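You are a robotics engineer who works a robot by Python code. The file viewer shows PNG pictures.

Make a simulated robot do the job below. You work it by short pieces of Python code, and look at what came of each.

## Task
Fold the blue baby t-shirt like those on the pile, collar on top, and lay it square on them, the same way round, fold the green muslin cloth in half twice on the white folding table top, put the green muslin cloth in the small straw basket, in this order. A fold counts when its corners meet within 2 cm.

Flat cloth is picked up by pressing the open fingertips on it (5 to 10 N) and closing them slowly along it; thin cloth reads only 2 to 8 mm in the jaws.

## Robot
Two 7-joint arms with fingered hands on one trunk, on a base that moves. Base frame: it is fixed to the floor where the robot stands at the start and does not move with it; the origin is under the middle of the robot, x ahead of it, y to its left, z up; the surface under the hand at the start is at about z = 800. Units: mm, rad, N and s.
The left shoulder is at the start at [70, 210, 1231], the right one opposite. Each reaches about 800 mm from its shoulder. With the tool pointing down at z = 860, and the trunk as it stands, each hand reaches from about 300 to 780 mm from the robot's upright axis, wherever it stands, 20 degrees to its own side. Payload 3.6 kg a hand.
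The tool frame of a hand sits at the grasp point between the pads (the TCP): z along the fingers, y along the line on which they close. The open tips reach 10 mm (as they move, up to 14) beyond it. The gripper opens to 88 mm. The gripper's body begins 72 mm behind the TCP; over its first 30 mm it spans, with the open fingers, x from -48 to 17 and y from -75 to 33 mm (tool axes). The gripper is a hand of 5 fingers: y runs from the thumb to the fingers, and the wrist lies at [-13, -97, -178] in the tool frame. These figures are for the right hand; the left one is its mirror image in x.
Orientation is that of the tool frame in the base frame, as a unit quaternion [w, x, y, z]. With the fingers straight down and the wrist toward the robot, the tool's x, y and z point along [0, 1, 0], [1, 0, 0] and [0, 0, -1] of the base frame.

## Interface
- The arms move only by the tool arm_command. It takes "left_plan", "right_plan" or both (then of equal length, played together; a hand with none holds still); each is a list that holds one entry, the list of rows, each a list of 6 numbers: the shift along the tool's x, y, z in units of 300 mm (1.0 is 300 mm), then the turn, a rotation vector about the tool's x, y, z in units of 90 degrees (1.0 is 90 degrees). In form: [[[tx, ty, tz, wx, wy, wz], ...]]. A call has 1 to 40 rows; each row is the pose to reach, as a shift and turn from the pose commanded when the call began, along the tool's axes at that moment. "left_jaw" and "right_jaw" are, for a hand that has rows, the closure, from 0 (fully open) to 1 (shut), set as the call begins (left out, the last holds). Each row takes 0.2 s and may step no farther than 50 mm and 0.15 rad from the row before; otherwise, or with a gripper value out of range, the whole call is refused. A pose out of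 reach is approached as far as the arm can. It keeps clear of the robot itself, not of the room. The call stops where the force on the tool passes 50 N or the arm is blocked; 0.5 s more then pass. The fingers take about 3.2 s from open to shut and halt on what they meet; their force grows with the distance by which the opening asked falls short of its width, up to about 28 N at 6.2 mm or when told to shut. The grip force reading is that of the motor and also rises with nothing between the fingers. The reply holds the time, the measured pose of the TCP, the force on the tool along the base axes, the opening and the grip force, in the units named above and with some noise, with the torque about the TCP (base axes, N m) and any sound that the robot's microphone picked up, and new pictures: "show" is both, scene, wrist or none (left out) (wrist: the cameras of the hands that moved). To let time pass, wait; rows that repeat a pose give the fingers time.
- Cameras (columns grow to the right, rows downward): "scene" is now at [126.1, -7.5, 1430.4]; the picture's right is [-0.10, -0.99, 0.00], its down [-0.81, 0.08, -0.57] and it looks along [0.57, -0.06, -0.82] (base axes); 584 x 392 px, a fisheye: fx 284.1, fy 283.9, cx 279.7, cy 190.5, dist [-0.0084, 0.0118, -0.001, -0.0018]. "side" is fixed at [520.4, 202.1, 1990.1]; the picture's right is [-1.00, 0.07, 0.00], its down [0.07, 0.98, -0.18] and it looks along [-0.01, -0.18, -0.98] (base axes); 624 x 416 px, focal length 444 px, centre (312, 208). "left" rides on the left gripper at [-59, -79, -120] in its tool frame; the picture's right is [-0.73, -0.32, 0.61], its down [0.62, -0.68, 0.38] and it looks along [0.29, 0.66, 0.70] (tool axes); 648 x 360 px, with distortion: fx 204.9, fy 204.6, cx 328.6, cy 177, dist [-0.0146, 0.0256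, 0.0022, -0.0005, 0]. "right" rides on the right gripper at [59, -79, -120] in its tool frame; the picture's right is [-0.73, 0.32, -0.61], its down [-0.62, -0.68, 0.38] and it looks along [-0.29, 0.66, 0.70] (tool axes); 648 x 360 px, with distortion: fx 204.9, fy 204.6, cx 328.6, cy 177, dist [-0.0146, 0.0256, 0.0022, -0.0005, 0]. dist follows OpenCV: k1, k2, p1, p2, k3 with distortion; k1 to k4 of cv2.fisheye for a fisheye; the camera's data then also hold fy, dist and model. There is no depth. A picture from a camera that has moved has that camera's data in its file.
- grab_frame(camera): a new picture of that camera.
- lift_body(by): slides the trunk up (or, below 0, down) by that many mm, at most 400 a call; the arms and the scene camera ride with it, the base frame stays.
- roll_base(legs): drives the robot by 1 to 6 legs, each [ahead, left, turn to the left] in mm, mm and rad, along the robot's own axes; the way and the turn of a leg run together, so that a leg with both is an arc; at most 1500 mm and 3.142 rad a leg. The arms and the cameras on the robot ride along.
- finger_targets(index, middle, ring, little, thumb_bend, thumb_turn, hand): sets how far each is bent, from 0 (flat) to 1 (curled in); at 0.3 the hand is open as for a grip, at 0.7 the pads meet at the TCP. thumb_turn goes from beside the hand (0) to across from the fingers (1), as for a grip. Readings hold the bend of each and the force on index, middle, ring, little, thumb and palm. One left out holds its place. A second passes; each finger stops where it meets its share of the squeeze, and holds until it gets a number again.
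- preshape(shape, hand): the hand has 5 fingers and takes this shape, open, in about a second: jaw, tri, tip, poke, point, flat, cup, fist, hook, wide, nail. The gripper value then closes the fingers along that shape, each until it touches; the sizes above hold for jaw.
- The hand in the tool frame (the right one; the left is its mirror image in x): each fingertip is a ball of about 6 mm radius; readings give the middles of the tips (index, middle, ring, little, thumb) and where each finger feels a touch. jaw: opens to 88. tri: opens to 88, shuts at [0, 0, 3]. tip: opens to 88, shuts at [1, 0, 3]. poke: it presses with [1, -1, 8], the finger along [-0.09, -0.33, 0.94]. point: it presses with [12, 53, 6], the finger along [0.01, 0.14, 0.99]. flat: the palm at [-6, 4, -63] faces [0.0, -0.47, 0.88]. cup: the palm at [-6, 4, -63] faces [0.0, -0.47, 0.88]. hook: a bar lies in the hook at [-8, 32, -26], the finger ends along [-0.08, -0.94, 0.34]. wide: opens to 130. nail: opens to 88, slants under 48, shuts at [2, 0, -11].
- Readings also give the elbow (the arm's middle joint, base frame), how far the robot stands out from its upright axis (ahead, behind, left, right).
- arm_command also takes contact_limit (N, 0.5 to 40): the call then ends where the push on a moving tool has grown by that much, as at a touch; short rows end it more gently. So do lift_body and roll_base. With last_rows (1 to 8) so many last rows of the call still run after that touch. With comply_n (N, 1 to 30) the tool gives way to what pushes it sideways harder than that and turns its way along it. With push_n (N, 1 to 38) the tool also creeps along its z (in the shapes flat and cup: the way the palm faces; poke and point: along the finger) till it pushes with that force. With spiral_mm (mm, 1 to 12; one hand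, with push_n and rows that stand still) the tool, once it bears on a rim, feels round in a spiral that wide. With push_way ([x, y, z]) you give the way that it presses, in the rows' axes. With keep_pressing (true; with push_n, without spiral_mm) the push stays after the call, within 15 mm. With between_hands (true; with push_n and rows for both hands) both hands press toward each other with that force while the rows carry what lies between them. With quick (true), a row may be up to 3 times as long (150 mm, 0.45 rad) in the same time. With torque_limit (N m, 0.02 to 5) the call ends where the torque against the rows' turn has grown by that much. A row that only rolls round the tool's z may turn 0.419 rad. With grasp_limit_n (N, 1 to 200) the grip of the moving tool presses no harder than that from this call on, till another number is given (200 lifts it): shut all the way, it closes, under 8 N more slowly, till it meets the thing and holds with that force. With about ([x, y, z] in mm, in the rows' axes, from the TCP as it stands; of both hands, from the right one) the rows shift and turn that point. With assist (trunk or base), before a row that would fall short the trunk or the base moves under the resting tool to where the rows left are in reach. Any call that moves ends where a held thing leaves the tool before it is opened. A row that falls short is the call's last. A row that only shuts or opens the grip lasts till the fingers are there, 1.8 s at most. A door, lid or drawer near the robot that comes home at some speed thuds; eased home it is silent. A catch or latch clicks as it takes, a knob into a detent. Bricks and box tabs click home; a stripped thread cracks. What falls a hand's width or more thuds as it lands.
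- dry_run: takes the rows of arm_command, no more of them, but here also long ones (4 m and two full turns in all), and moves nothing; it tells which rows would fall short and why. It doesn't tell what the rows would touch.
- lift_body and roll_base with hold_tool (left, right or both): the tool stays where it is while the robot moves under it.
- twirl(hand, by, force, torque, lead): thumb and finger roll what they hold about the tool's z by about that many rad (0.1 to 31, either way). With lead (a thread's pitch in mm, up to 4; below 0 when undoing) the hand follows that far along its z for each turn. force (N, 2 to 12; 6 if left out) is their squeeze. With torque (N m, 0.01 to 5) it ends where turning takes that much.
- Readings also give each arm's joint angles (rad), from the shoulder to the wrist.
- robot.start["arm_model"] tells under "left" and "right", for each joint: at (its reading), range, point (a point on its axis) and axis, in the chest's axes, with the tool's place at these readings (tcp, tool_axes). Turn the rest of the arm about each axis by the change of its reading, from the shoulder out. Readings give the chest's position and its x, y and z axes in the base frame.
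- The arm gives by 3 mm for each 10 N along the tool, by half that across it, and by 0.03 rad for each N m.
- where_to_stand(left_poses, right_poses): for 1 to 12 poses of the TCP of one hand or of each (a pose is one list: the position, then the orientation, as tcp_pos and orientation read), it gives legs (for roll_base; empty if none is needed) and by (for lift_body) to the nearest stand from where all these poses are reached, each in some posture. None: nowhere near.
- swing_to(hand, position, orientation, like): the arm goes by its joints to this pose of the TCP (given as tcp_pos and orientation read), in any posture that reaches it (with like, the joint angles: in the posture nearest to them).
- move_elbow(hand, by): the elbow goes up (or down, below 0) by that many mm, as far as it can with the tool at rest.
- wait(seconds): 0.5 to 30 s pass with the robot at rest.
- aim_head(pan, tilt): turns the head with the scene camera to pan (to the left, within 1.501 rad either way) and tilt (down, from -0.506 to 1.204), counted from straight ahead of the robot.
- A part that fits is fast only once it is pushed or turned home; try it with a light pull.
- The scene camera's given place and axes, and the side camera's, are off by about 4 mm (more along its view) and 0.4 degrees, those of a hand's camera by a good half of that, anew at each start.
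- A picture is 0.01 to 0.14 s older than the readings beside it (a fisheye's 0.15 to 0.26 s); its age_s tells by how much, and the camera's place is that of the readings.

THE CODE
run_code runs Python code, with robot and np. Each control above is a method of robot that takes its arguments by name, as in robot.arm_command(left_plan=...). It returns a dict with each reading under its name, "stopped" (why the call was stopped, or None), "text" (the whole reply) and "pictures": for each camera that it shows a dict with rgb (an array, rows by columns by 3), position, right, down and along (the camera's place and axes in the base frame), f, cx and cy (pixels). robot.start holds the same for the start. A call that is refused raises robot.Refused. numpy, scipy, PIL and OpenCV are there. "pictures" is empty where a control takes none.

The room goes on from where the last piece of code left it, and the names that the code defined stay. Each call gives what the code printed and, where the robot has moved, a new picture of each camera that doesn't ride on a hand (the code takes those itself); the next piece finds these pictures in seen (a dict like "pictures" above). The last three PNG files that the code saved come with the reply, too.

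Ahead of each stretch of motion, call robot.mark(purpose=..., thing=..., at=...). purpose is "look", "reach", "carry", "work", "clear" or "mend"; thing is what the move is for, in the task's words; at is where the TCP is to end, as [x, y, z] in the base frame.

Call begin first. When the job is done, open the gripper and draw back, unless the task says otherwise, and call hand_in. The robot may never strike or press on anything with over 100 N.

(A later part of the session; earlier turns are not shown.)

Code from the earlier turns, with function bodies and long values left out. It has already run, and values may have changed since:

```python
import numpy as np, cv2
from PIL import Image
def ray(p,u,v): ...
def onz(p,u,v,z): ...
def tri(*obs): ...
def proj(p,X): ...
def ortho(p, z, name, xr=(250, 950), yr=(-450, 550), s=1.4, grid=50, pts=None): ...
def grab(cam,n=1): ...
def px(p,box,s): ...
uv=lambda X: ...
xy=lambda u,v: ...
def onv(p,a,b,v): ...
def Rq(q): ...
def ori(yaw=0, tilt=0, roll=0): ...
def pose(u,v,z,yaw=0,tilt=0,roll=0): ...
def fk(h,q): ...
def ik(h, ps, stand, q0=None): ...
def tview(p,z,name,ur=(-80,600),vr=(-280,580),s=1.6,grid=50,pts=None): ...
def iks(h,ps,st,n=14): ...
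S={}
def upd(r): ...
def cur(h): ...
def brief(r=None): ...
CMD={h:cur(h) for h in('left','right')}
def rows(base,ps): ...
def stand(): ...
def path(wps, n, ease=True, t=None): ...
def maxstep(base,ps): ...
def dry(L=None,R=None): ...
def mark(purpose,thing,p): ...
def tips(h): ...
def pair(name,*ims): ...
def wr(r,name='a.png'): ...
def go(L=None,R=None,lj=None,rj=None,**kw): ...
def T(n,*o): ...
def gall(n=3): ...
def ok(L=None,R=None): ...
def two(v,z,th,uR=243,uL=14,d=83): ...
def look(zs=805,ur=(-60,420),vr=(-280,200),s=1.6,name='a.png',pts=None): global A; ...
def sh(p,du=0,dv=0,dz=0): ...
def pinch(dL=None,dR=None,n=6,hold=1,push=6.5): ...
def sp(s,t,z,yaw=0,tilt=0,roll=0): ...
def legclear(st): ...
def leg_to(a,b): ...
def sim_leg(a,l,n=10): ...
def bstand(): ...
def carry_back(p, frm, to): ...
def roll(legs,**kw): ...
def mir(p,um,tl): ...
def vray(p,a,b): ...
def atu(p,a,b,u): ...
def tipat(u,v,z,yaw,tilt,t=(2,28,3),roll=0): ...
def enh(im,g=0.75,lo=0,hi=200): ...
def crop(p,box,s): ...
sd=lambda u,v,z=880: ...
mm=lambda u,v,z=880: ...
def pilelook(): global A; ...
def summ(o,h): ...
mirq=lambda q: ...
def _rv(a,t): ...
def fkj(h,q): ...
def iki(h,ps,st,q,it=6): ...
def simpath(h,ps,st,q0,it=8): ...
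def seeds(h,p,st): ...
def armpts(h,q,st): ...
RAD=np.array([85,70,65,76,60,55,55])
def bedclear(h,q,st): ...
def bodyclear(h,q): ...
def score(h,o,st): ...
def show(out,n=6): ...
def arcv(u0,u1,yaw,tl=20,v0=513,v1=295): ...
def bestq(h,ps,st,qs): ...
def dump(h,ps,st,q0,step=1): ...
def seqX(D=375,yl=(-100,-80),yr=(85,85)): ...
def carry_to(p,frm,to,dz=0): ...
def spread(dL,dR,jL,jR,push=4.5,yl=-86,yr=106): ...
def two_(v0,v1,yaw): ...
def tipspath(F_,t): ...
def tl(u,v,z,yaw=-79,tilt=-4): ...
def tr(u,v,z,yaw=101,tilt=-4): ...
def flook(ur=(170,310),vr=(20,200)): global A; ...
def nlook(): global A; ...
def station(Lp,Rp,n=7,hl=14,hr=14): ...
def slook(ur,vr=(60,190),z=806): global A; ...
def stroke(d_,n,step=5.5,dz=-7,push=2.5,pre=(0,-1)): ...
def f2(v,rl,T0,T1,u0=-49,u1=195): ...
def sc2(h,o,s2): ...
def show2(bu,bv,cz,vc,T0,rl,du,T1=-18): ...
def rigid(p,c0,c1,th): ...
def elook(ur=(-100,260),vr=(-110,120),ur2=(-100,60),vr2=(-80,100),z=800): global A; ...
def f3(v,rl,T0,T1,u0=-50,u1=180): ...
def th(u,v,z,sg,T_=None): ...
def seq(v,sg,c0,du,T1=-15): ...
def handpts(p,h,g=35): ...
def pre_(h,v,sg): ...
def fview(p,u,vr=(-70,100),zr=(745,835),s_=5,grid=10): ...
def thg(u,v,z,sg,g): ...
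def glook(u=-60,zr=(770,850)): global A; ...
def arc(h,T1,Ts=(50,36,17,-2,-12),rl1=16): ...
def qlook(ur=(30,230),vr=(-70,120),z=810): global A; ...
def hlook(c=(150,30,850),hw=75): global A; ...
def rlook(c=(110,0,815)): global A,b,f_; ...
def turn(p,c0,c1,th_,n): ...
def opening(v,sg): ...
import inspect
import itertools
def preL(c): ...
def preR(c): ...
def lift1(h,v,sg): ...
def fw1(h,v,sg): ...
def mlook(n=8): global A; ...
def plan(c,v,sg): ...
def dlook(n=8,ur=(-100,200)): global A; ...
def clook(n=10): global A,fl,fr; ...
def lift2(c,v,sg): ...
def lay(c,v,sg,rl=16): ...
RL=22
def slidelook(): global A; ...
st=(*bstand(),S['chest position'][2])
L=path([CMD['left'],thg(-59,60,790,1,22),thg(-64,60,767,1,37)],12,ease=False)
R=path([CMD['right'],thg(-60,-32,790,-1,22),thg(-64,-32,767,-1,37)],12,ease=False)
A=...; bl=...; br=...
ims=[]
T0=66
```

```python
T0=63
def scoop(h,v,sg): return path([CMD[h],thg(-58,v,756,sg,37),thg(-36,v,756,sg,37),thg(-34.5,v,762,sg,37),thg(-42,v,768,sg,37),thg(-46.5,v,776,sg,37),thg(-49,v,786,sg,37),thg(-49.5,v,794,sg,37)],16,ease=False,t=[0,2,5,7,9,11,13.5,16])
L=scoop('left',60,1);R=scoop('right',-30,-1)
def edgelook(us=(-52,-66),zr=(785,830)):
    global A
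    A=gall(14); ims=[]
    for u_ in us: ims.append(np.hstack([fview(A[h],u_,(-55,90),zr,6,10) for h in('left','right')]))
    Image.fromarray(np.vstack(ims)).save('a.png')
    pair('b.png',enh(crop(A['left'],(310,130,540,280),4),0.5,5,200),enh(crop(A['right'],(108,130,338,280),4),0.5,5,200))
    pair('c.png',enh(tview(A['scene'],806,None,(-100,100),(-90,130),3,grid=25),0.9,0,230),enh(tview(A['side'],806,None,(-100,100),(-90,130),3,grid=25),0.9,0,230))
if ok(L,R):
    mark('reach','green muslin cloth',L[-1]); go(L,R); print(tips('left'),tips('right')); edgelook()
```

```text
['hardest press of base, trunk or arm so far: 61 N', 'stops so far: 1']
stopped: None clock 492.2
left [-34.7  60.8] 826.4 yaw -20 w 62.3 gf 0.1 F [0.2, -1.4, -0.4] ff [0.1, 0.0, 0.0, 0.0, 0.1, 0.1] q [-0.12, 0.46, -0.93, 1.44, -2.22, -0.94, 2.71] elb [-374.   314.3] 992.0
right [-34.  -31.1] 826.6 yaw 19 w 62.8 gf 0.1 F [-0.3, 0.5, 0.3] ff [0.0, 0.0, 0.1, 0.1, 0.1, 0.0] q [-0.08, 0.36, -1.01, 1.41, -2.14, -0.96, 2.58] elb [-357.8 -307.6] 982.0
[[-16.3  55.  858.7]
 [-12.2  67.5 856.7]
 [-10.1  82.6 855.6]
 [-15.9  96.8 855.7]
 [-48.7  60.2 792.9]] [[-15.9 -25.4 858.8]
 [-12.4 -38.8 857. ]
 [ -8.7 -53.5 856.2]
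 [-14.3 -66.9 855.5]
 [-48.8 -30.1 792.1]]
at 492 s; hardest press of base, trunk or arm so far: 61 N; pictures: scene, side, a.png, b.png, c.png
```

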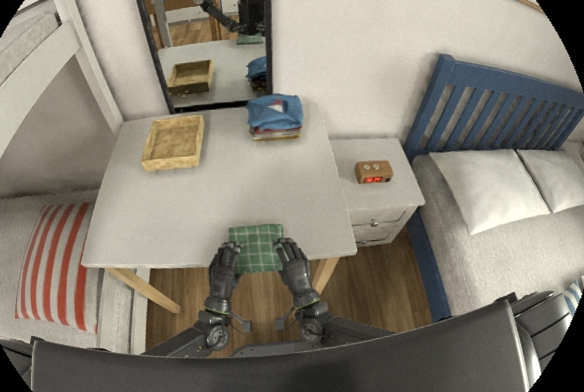

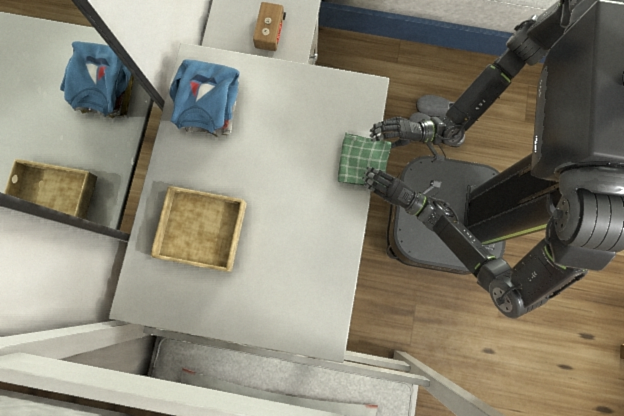

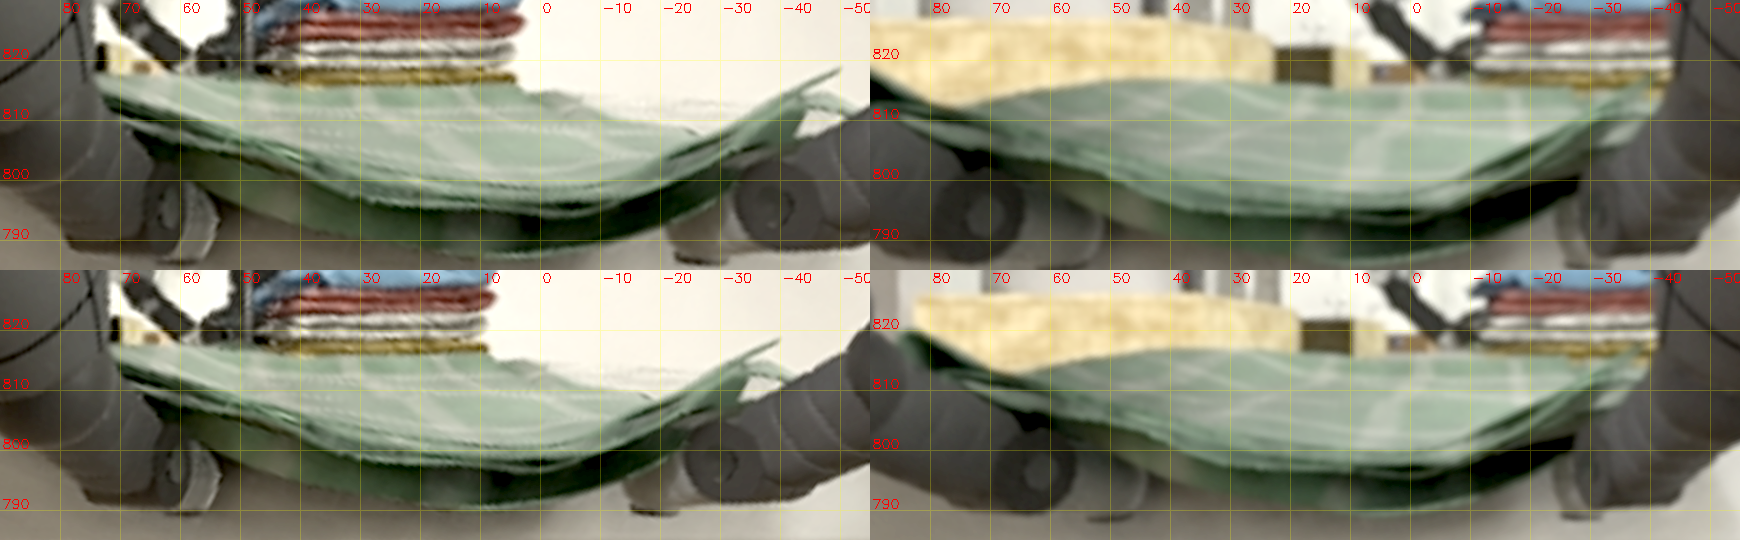

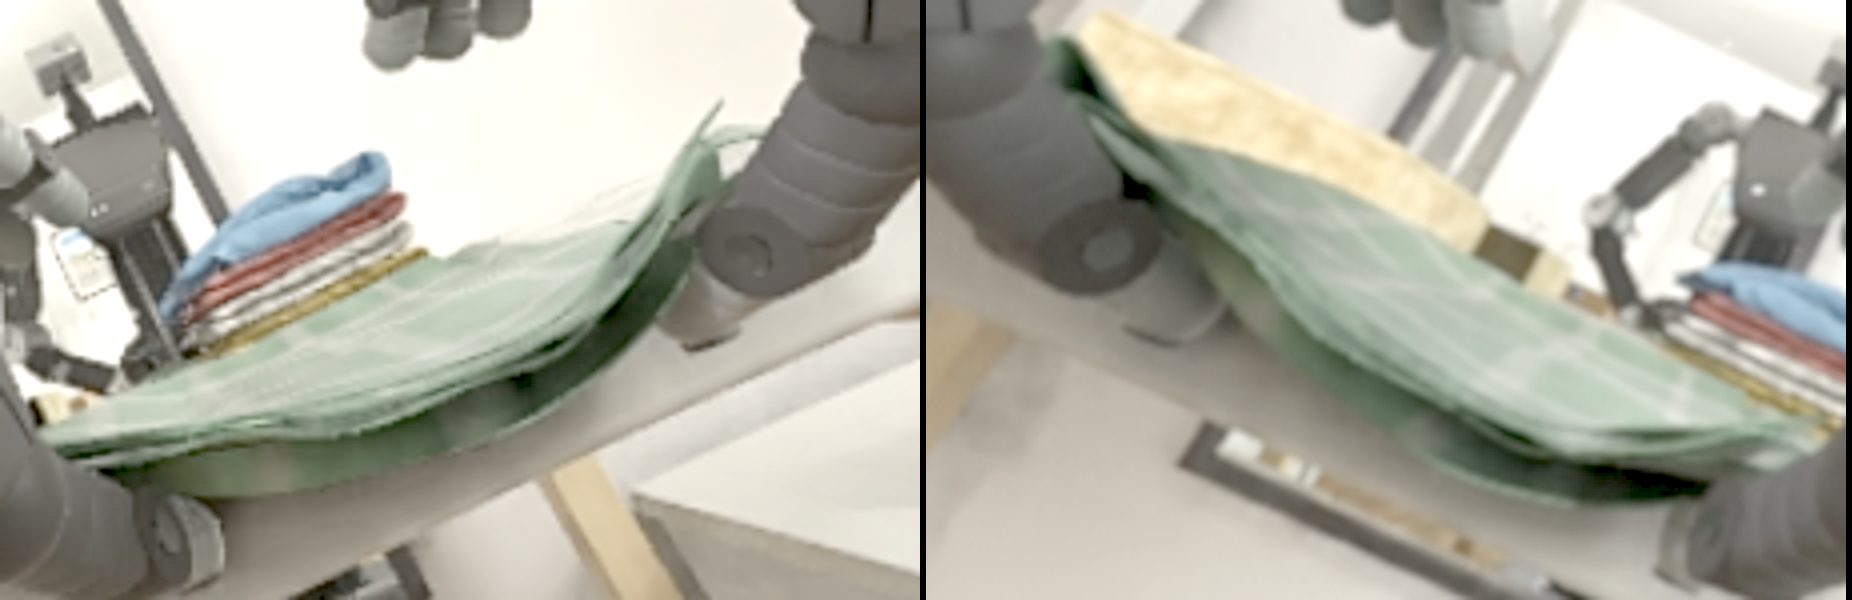

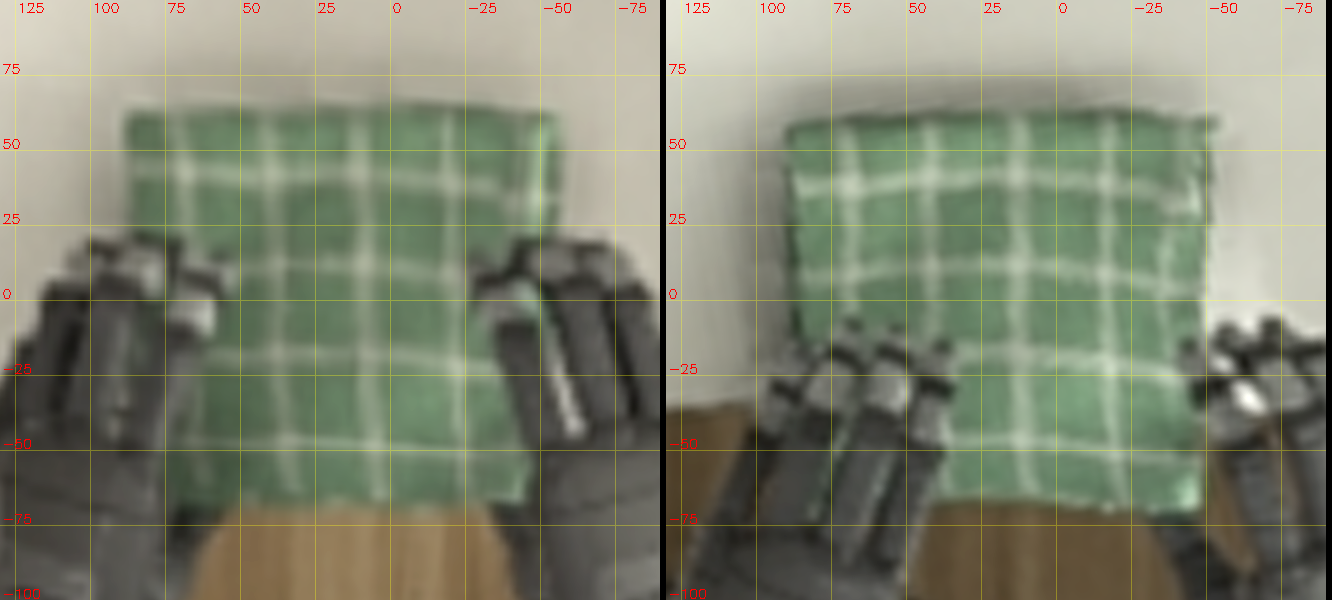

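```python
L=path([CMD['left'],sh(CMD['left'],-17.5,0,-13.5)],11,ease=False); R=path([CMD['right'],sh(CMD['right'],-18.5,0,-13.5)],11,ease=False)
L+=[L[-1]]; R+=[R[-1]]
if ok(L,R):
    go(L,R,1,1,grasp_limit_n=10); print(tips('left'),tips('right')); edgelook(zr=(790,835))
```

```text
['hardest press of base, trunk or arm so far: 61 N', 'stops so far: 1']
stopped: None clock 495.2
left [-52.2  60.2] 813.4 yaw -20 w 0.0 gf 9.7 F [0.3, -1.8, -0.4] ff [0.1, 0.0, 0.0, 0.0, 0.1, 0.0] q [-0.13, 0.45, -0.96, 1.4, -2.24, -1.0, 2.73] elb [-378.3  311.2] 991.0
right [-53.1 -30.7] 813.1 yaw 19 w 0.0 gf 9.9 F [0.1, 1.3, 0.8] ff [0.0, 0.0, 0.0, 0.0, 0.0, 0.1] q [-0.09, 0.35, -1.04, 1.36, -2.17, -1.02, 2.61] elb [-363.8 -303.9] 981.0
[[-49.7  57.1 813.4]
 [-46.2  66.1 811.1]
 [-44.3  81.3 808.4]
 [-33.4  97.3 841.9]
 [-54.3  60.3 801.3]] [[-49.7 -24.8 815. ]
 [-47.1 -38.6 809.8]
 [-46.1 -52.3 808.8]
 [-33.4 -67.8 842.7]
 [-53.7 -29.5 804.1]]
at 496 s; hardest press of base, trunk or arm so far: 61 N; pictures: scene, side, a.png, b.png, c.png
```

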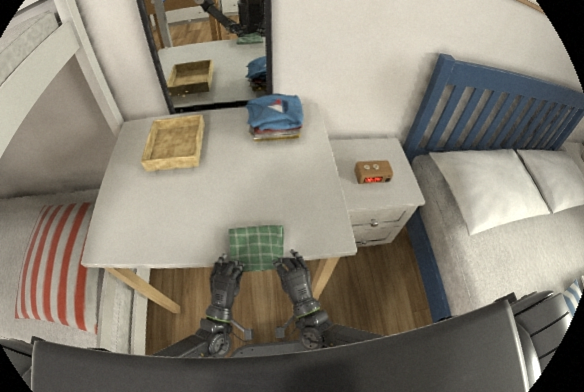

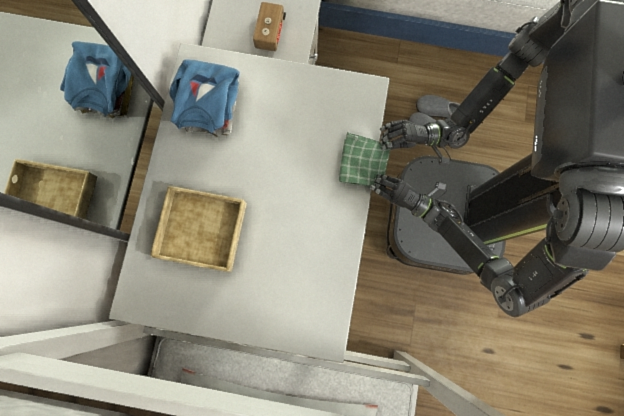

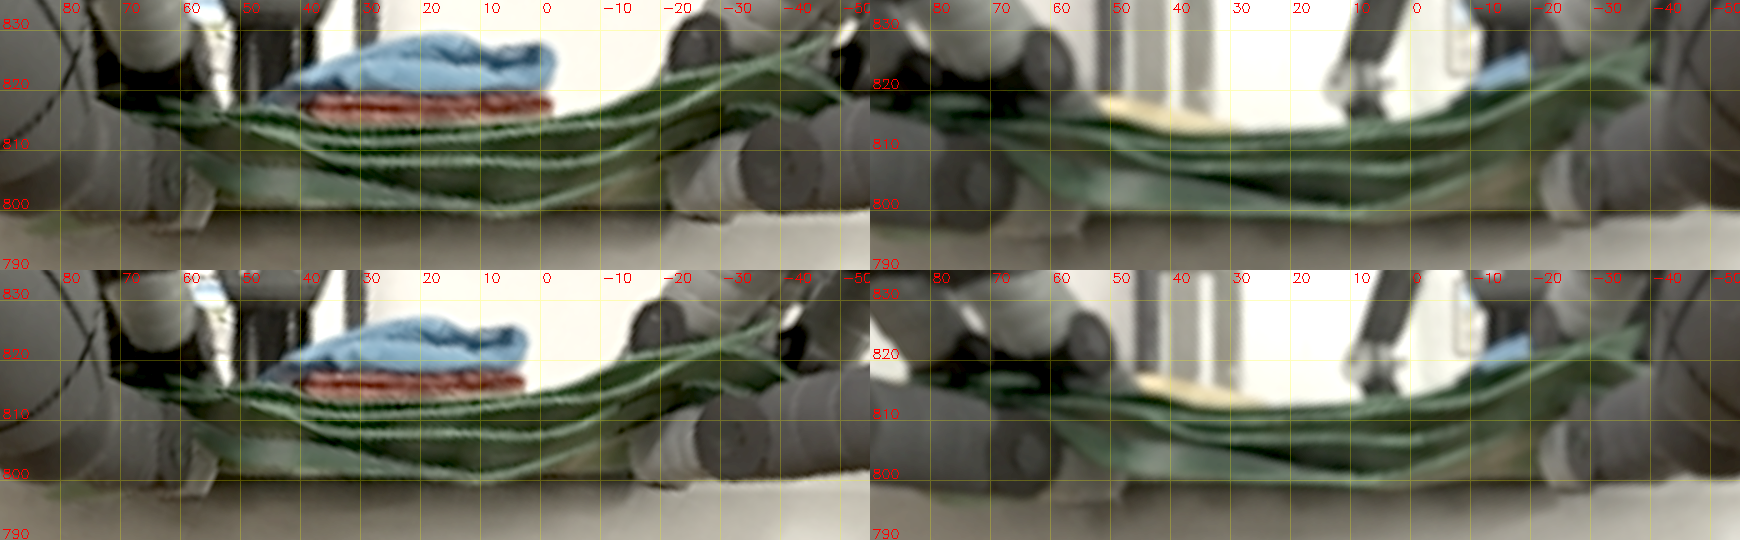

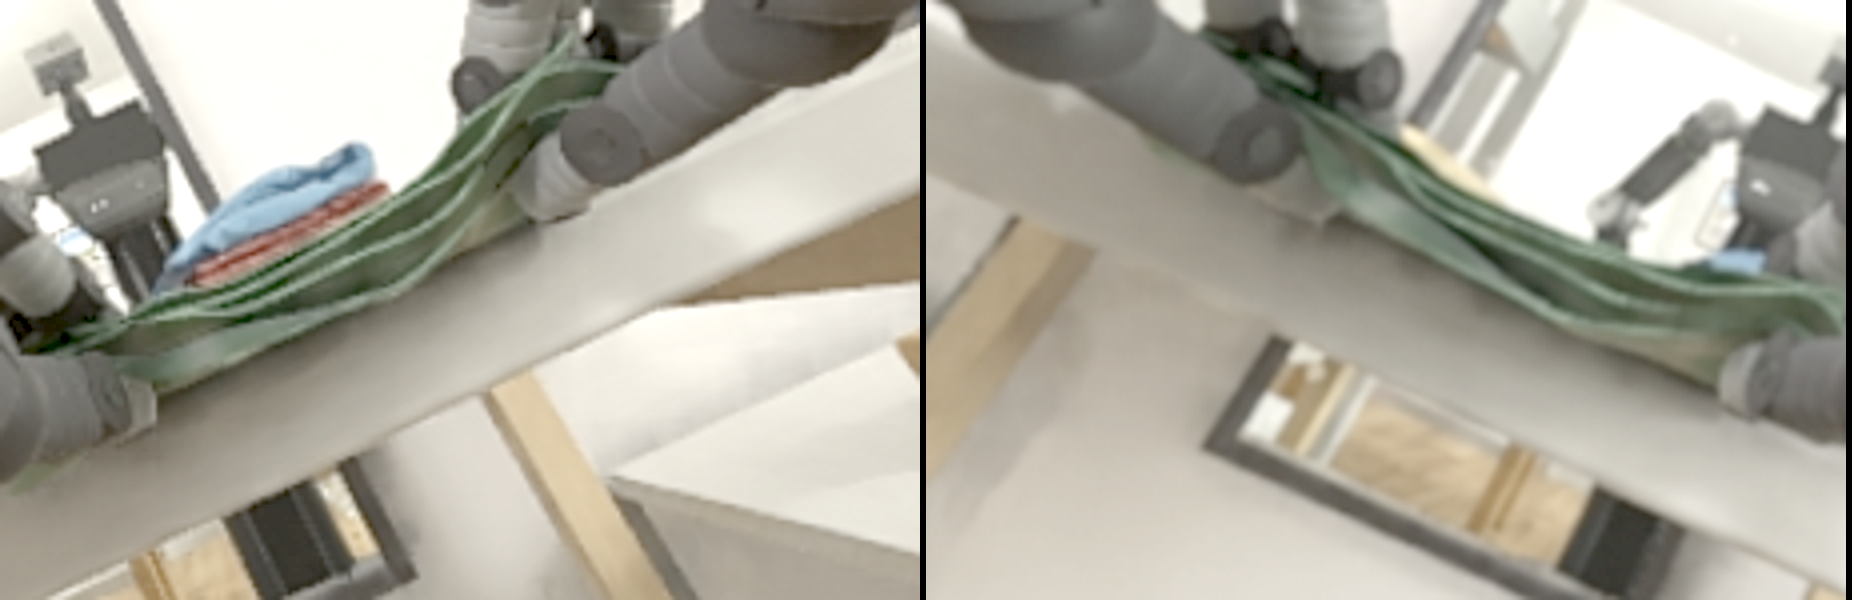

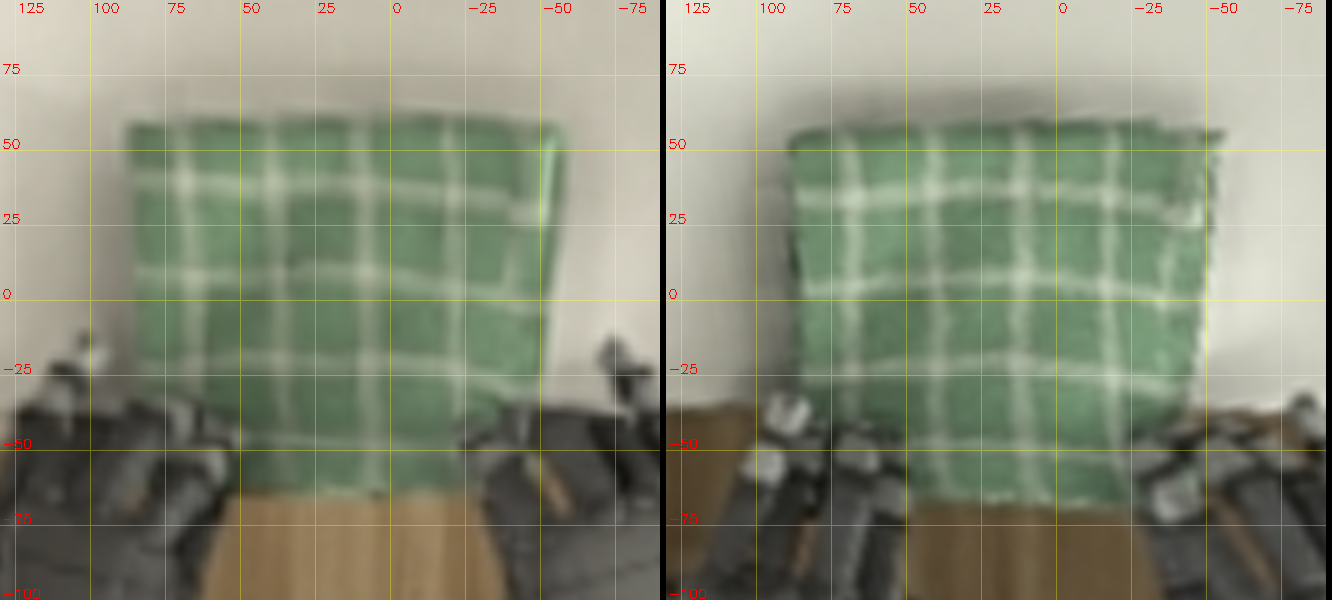

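```python
bl=(400,125,480,200); br=(280,175,360,240)
pair('a.png',enh(crop(A['left'],bl,11),0.5,5,170),enh(crop(A['right'],br,11),0.5,5,170))
fl=px(A['left'],bl,11); fr=px(A['right'],br,11)
bl2=(300,190,385,260); br2=(155,125,245,205)
pair('b.png',enh(crop(A['left'],bl2,10),0.5,5,170),enh(crop(A['right'],br2,10),0.5,5,170))
fl2=px(A['left'],bl2,10); fr2=px(A['right'],br2,10)
print(S['left_bend'],S['right_bend'])
```

```text
[0.71, 0.71, 0.72, 0.46, 0.69, 1.0] [0.7, 0.71, 0.72, 0.46, 0.7, 1.0]
at 496 s; hardest press of base, trunk or arm so far: 61 N; pictures: a.png, b.png
```

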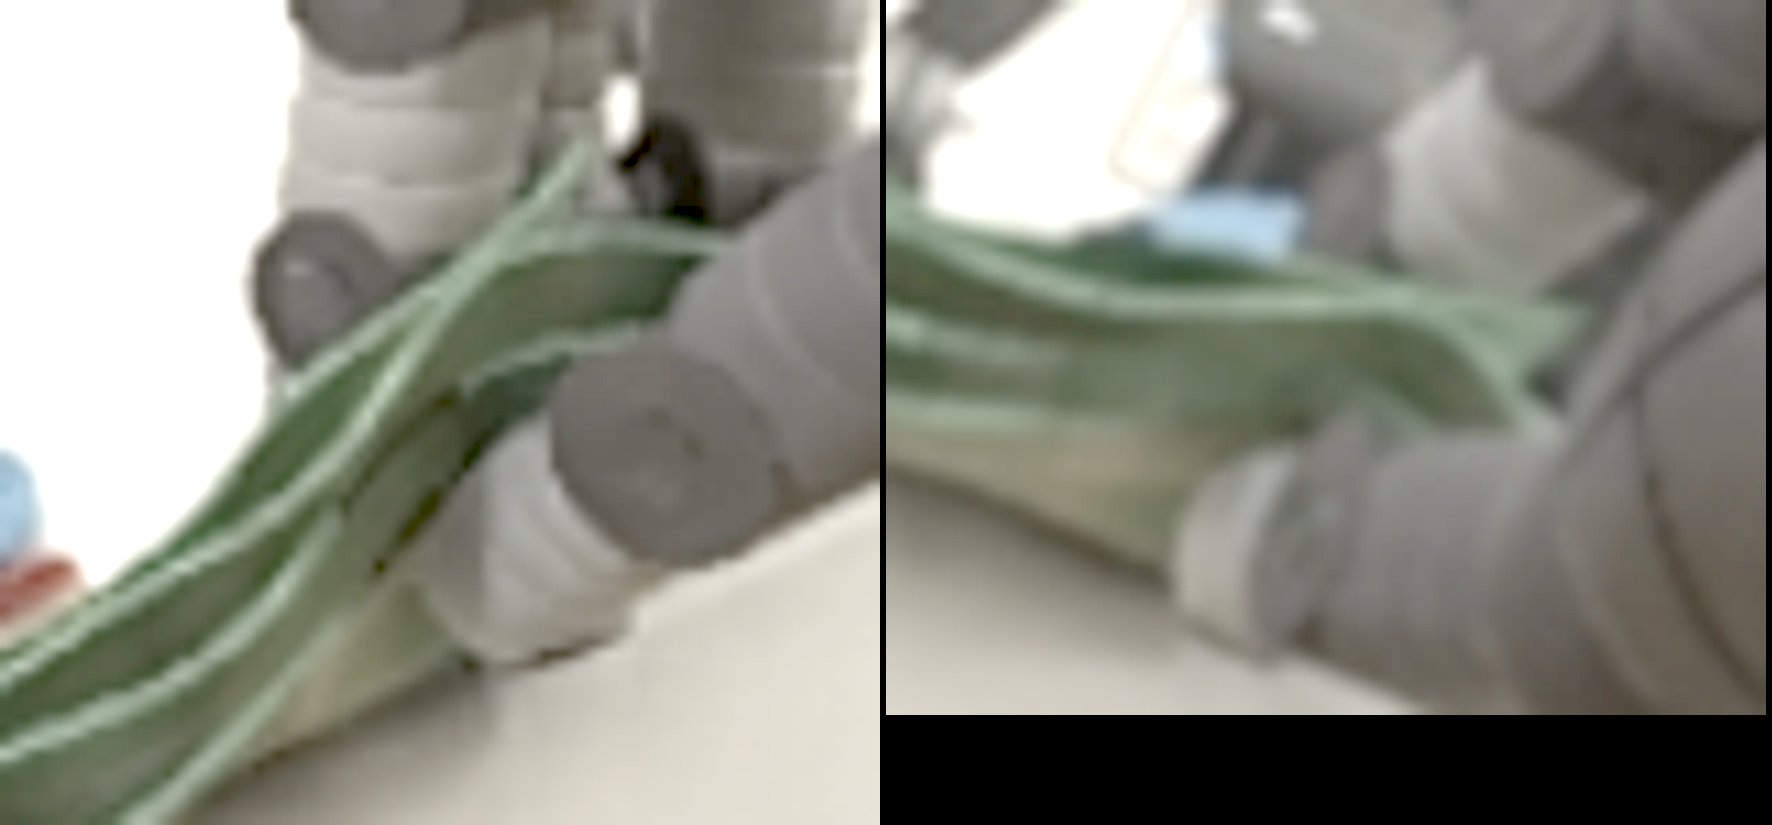

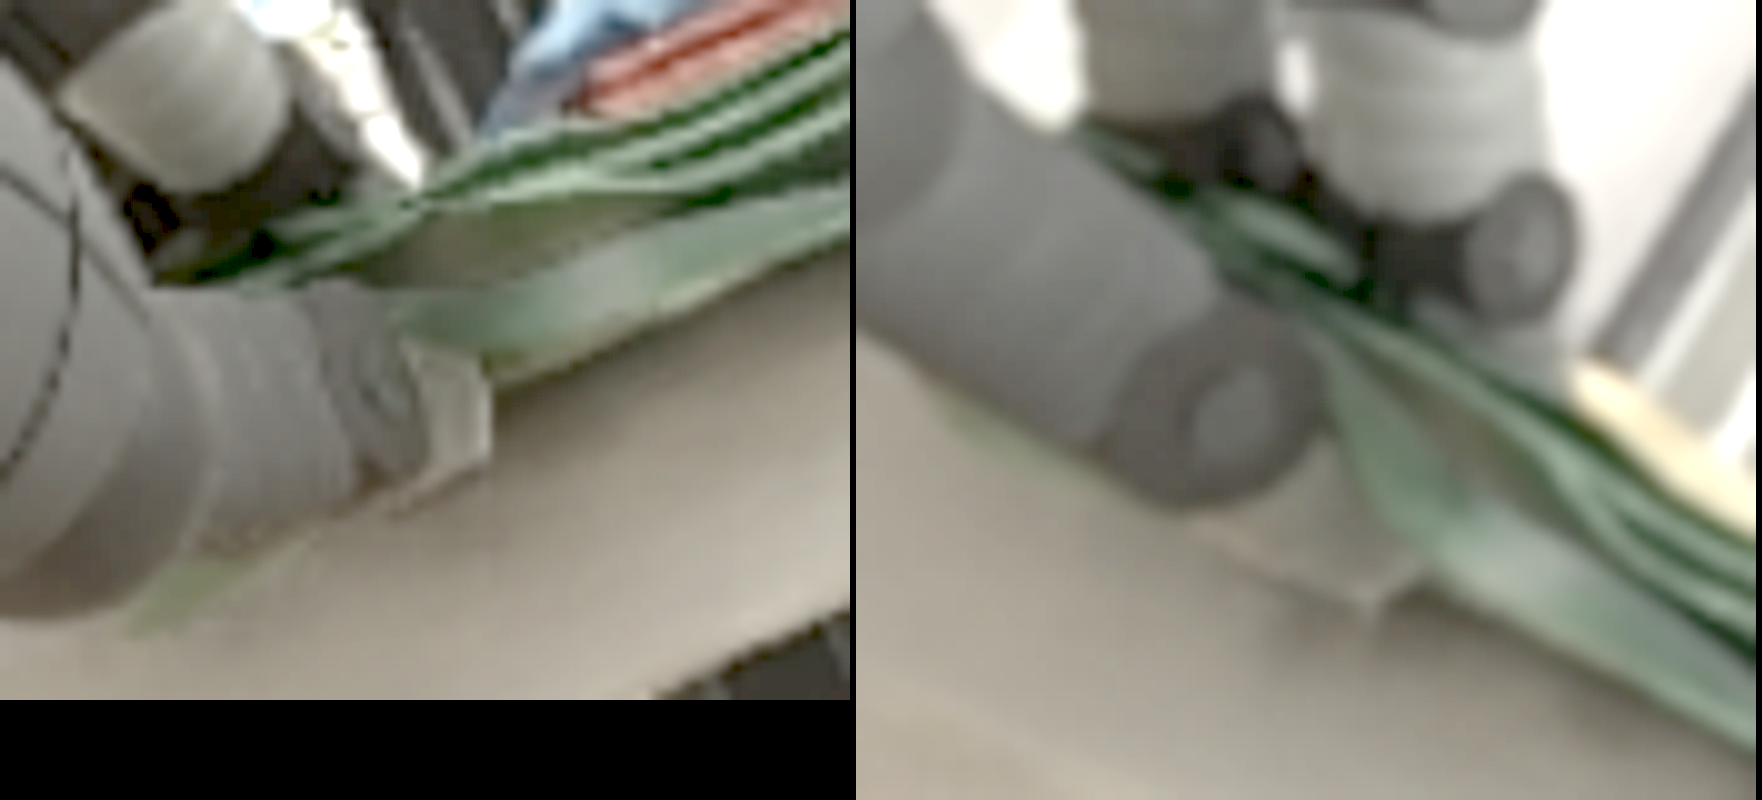

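```python
T('top corner',fl(590,145),fr(704,305)); T('2nd crest',fl(530,245),fr(524,310)); T('2nd end',fl(720,245),fr(640,410)); T('3rd crest',fl(490,375),fr(465,380)); T('3rd end',fl(640,325),fr(545,425))
st=(*bstand(),S['chest position'][2]); qL=S['left_joint angles'];qR=S['right_joint angles']
def lift2(c,v,sg,z=985): return path([c,pose(-42,v,850,0,54,-sg*21),pose(5,v,915,0,40,-sg*19),pose(70,v,z,0,26,-sg*17)],14)
q1={}
for h,v,sg,q in(('left',60.5,1,qL),('right',-30.5,-1,qR)):
    ps=lift2(CMD[h],v,sg); o=simpath(h,ps,st,q); q1[h]=(o[-1][0],ps[-1]); print(h,score(h,o,st),o[-1][0].round(2))
res=[]
for bu,bv,hd in itertools.product([-230,-200,-170,-140],[70,100,130,160],[8,16,24]):
    s2=(bu,bv,hd,st[3]); sc=[];inf=[]
    for h,sg,v in(('left',1,335),('right',-1,244)):
        c=carry_to(q1[h][1],st,s2); o=simpath(h,lay(c,v,sg),s2,q1[h][0]); sc.append(sc2(h,o,s2)); s_=score(h,o,s2); inf+=[round(s_[1]),round(s_[2])]
    res.append((round(min(sc),2),bu,bv,hd,np.round(sc,2).tolist(),inf,legclear(np.array([bu,bv,hd],float))))
res.sort(key=lambda r:-r[0])
for r in res[:12]: print(r)
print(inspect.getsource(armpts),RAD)
```

```text
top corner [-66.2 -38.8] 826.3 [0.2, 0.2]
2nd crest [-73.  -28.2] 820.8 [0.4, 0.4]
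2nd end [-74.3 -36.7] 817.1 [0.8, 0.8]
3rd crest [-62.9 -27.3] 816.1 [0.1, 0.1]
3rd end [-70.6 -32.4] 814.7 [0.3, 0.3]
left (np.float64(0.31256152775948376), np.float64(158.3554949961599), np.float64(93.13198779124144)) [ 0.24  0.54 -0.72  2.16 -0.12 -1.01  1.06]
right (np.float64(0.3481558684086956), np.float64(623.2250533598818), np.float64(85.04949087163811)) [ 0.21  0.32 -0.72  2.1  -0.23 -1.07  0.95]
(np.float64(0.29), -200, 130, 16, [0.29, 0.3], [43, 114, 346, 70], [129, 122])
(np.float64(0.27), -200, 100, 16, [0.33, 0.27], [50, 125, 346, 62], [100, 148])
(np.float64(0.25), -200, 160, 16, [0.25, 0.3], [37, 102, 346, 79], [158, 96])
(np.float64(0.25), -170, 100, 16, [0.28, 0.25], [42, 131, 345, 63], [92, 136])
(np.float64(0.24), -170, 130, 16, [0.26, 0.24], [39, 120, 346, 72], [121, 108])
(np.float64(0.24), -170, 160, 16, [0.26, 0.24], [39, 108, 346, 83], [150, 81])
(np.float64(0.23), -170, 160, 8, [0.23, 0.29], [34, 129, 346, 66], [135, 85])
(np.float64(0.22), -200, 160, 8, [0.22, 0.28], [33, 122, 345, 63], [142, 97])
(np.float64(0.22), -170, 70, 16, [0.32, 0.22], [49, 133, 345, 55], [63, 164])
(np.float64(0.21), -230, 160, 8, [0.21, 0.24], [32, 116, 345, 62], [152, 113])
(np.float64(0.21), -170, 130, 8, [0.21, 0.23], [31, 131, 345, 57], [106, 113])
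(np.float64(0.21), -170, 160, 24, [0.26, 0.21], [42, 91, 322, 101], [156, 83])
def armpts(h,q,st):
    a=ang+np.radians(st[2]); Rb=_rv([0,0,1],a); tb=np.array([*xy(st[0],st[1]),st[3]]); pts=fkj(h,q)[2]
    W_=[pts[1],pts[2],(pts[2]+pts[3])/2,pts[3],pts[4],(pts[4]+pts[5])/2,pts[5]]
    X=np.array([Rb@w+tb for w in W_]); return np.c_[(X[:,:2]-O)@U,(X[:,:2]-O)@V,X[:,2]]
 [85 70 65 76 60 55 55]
at 496 s; hardest press of base, trunk or arm so far: 61 N; pictures: none, as the robot has not moved
```

```python
L=lift2(CMD['left'],60.8,1); R=lift2(CMD['right'],-30.8,-1)
L=path([CMD['left'],pose(-42,60.8,850,0,56,-21),pose(8,60.8,912,0,42,-19),pose(70,60.8,985,0,26,-17)],18); R=path([CMD['right'],pose(-42,-30.8,850,0,56,21),pose(8,-30.8,912,0,42,19),pose(70,-30.8,985,0,26,17)],18)
if ok(L,R):
    mark('carry','green muslin cloth',L[-1]); go(L,R)
    A=gall(10)
    pair('a.png',enh(crop(A['left'],(290,130,580,360),3),0.65,5,210),enh(crop(A['right'],(68,130,358,360),3),0.65,5,210))
    pair('b.png',fview(A['left'],74,(-70,110),(850,1010),4,20),fview(A['right'],74,(-70,110),(850,1010),4,20))
    print(tips('left'),tips('right'))
```

```text
['hardest press of base, trunk or arm so far: 61 N', 'stops so far: 1']
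stopped: None clock 500.3
left [70.3 60.5] 983.4 yaw -8 w 0.0 gf 10.1 F [0.3, -2.2, -1.1] ff [0.0, 0.1, 0.0, 0.1, 0.0, 0.1] q [0.23, 0.54, -0.73, 2.17, -0.13, -1.01, 1.05] elb [-273.3  340.6] 1017.0
right [ 70.9 -31. ] 982.9 yaw 7 w 0.0 gf 10.2 F [1.3, 0.9, -0.3] ff [0.0, 0.0, 0.1, 0.0, 0.0, 0.1] q [0.21, 0.35, -0.74, 2.12, -0.24, -1.08, 0.99] elb [-266.8 -308.4] 995.0
[[ 72.3  57.5 981.7]
 [ 73.4  66.9 978.4]
 [ 72.8  82.3 976.3]
 [ 90.1  97.8 991.5]
 [ 62.4  60.7 976.6]] [[ 74.7 -24.1 982.8]
 [ 73.6 -39.1 977.5]
 [ 72.2 -53.2 975.6]
 [ 86.6 -67.6 988.7]
 [ 64.9 -28.8 977.2]]
at 501 s; hardest press of base, trunk or arm so far: 61 N; pictures: scene, side, a.png, b.png
```

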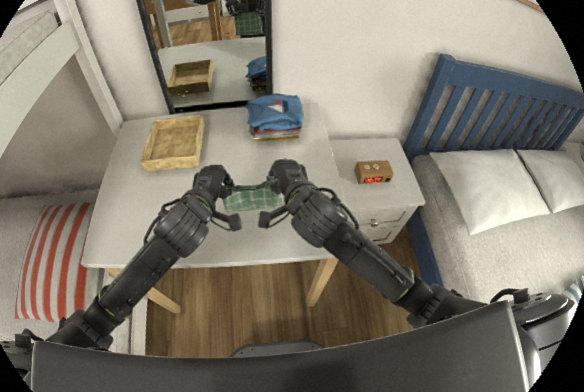

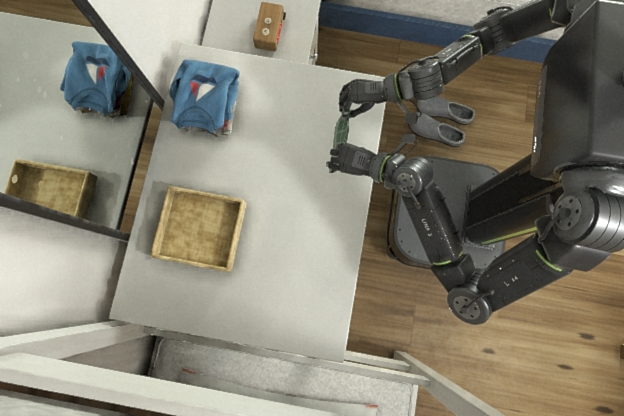

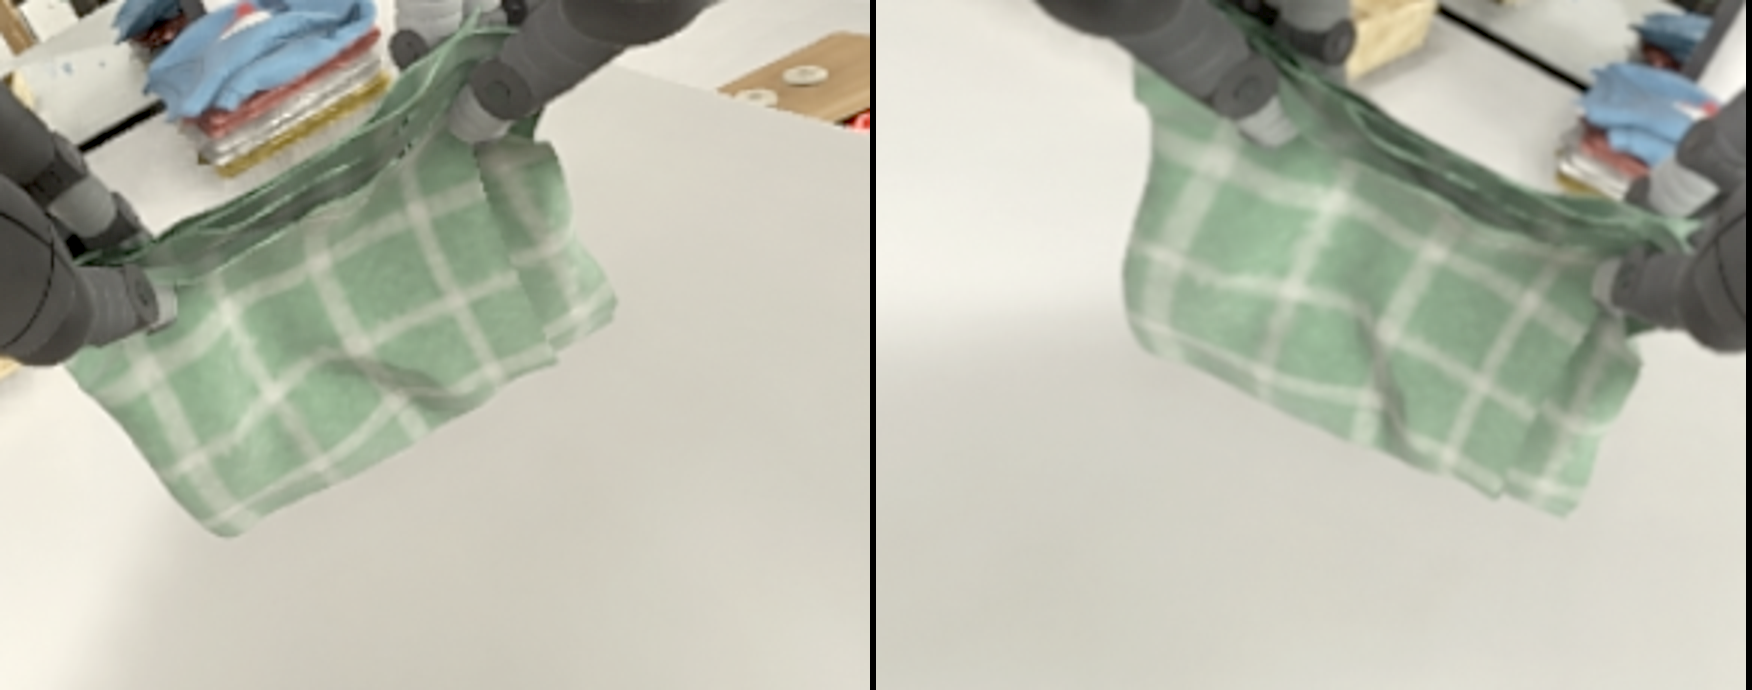

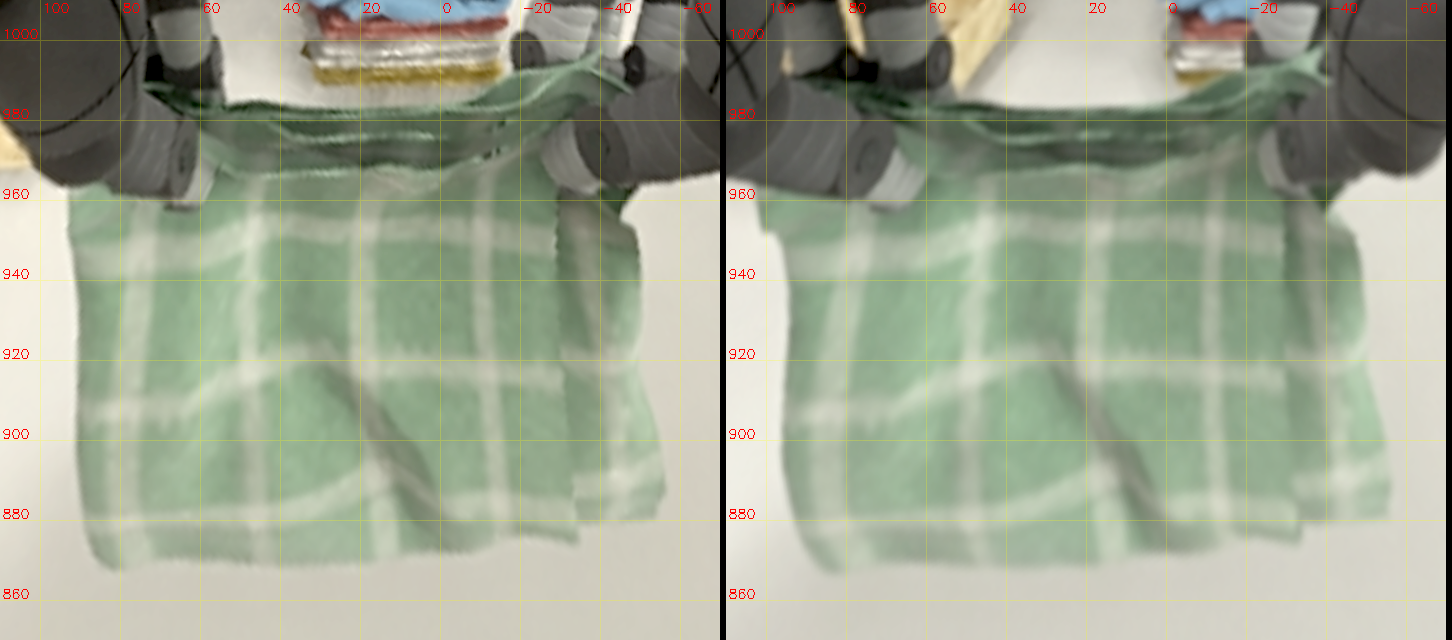

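```python
A=gall(16)
bl=(400,125,510,265); br=(245,185,345,315)
pair('a.png',enh(crop(A['left'],bl,8),0.6,10,200),enh(crop(A['right'],br,8),0.6,10,200))
fl=px(A['left'],bl,8); fr=px(A['right'],br,8)
pair('b.png',enh(crop(A['scene'],(215,165,295,220),11),0.7,10,210),enh(crop(A['side'],(315,85,375,165),10),0.7,10,210))
pair('c.png',enh(crop(A['scene'],(220,0,280,50),12),0.6,5,200))
```

```text
at 501 s; hardest press of base, trunk or arm so far: 61 N; pictures: a.png, b.png, c.png
```

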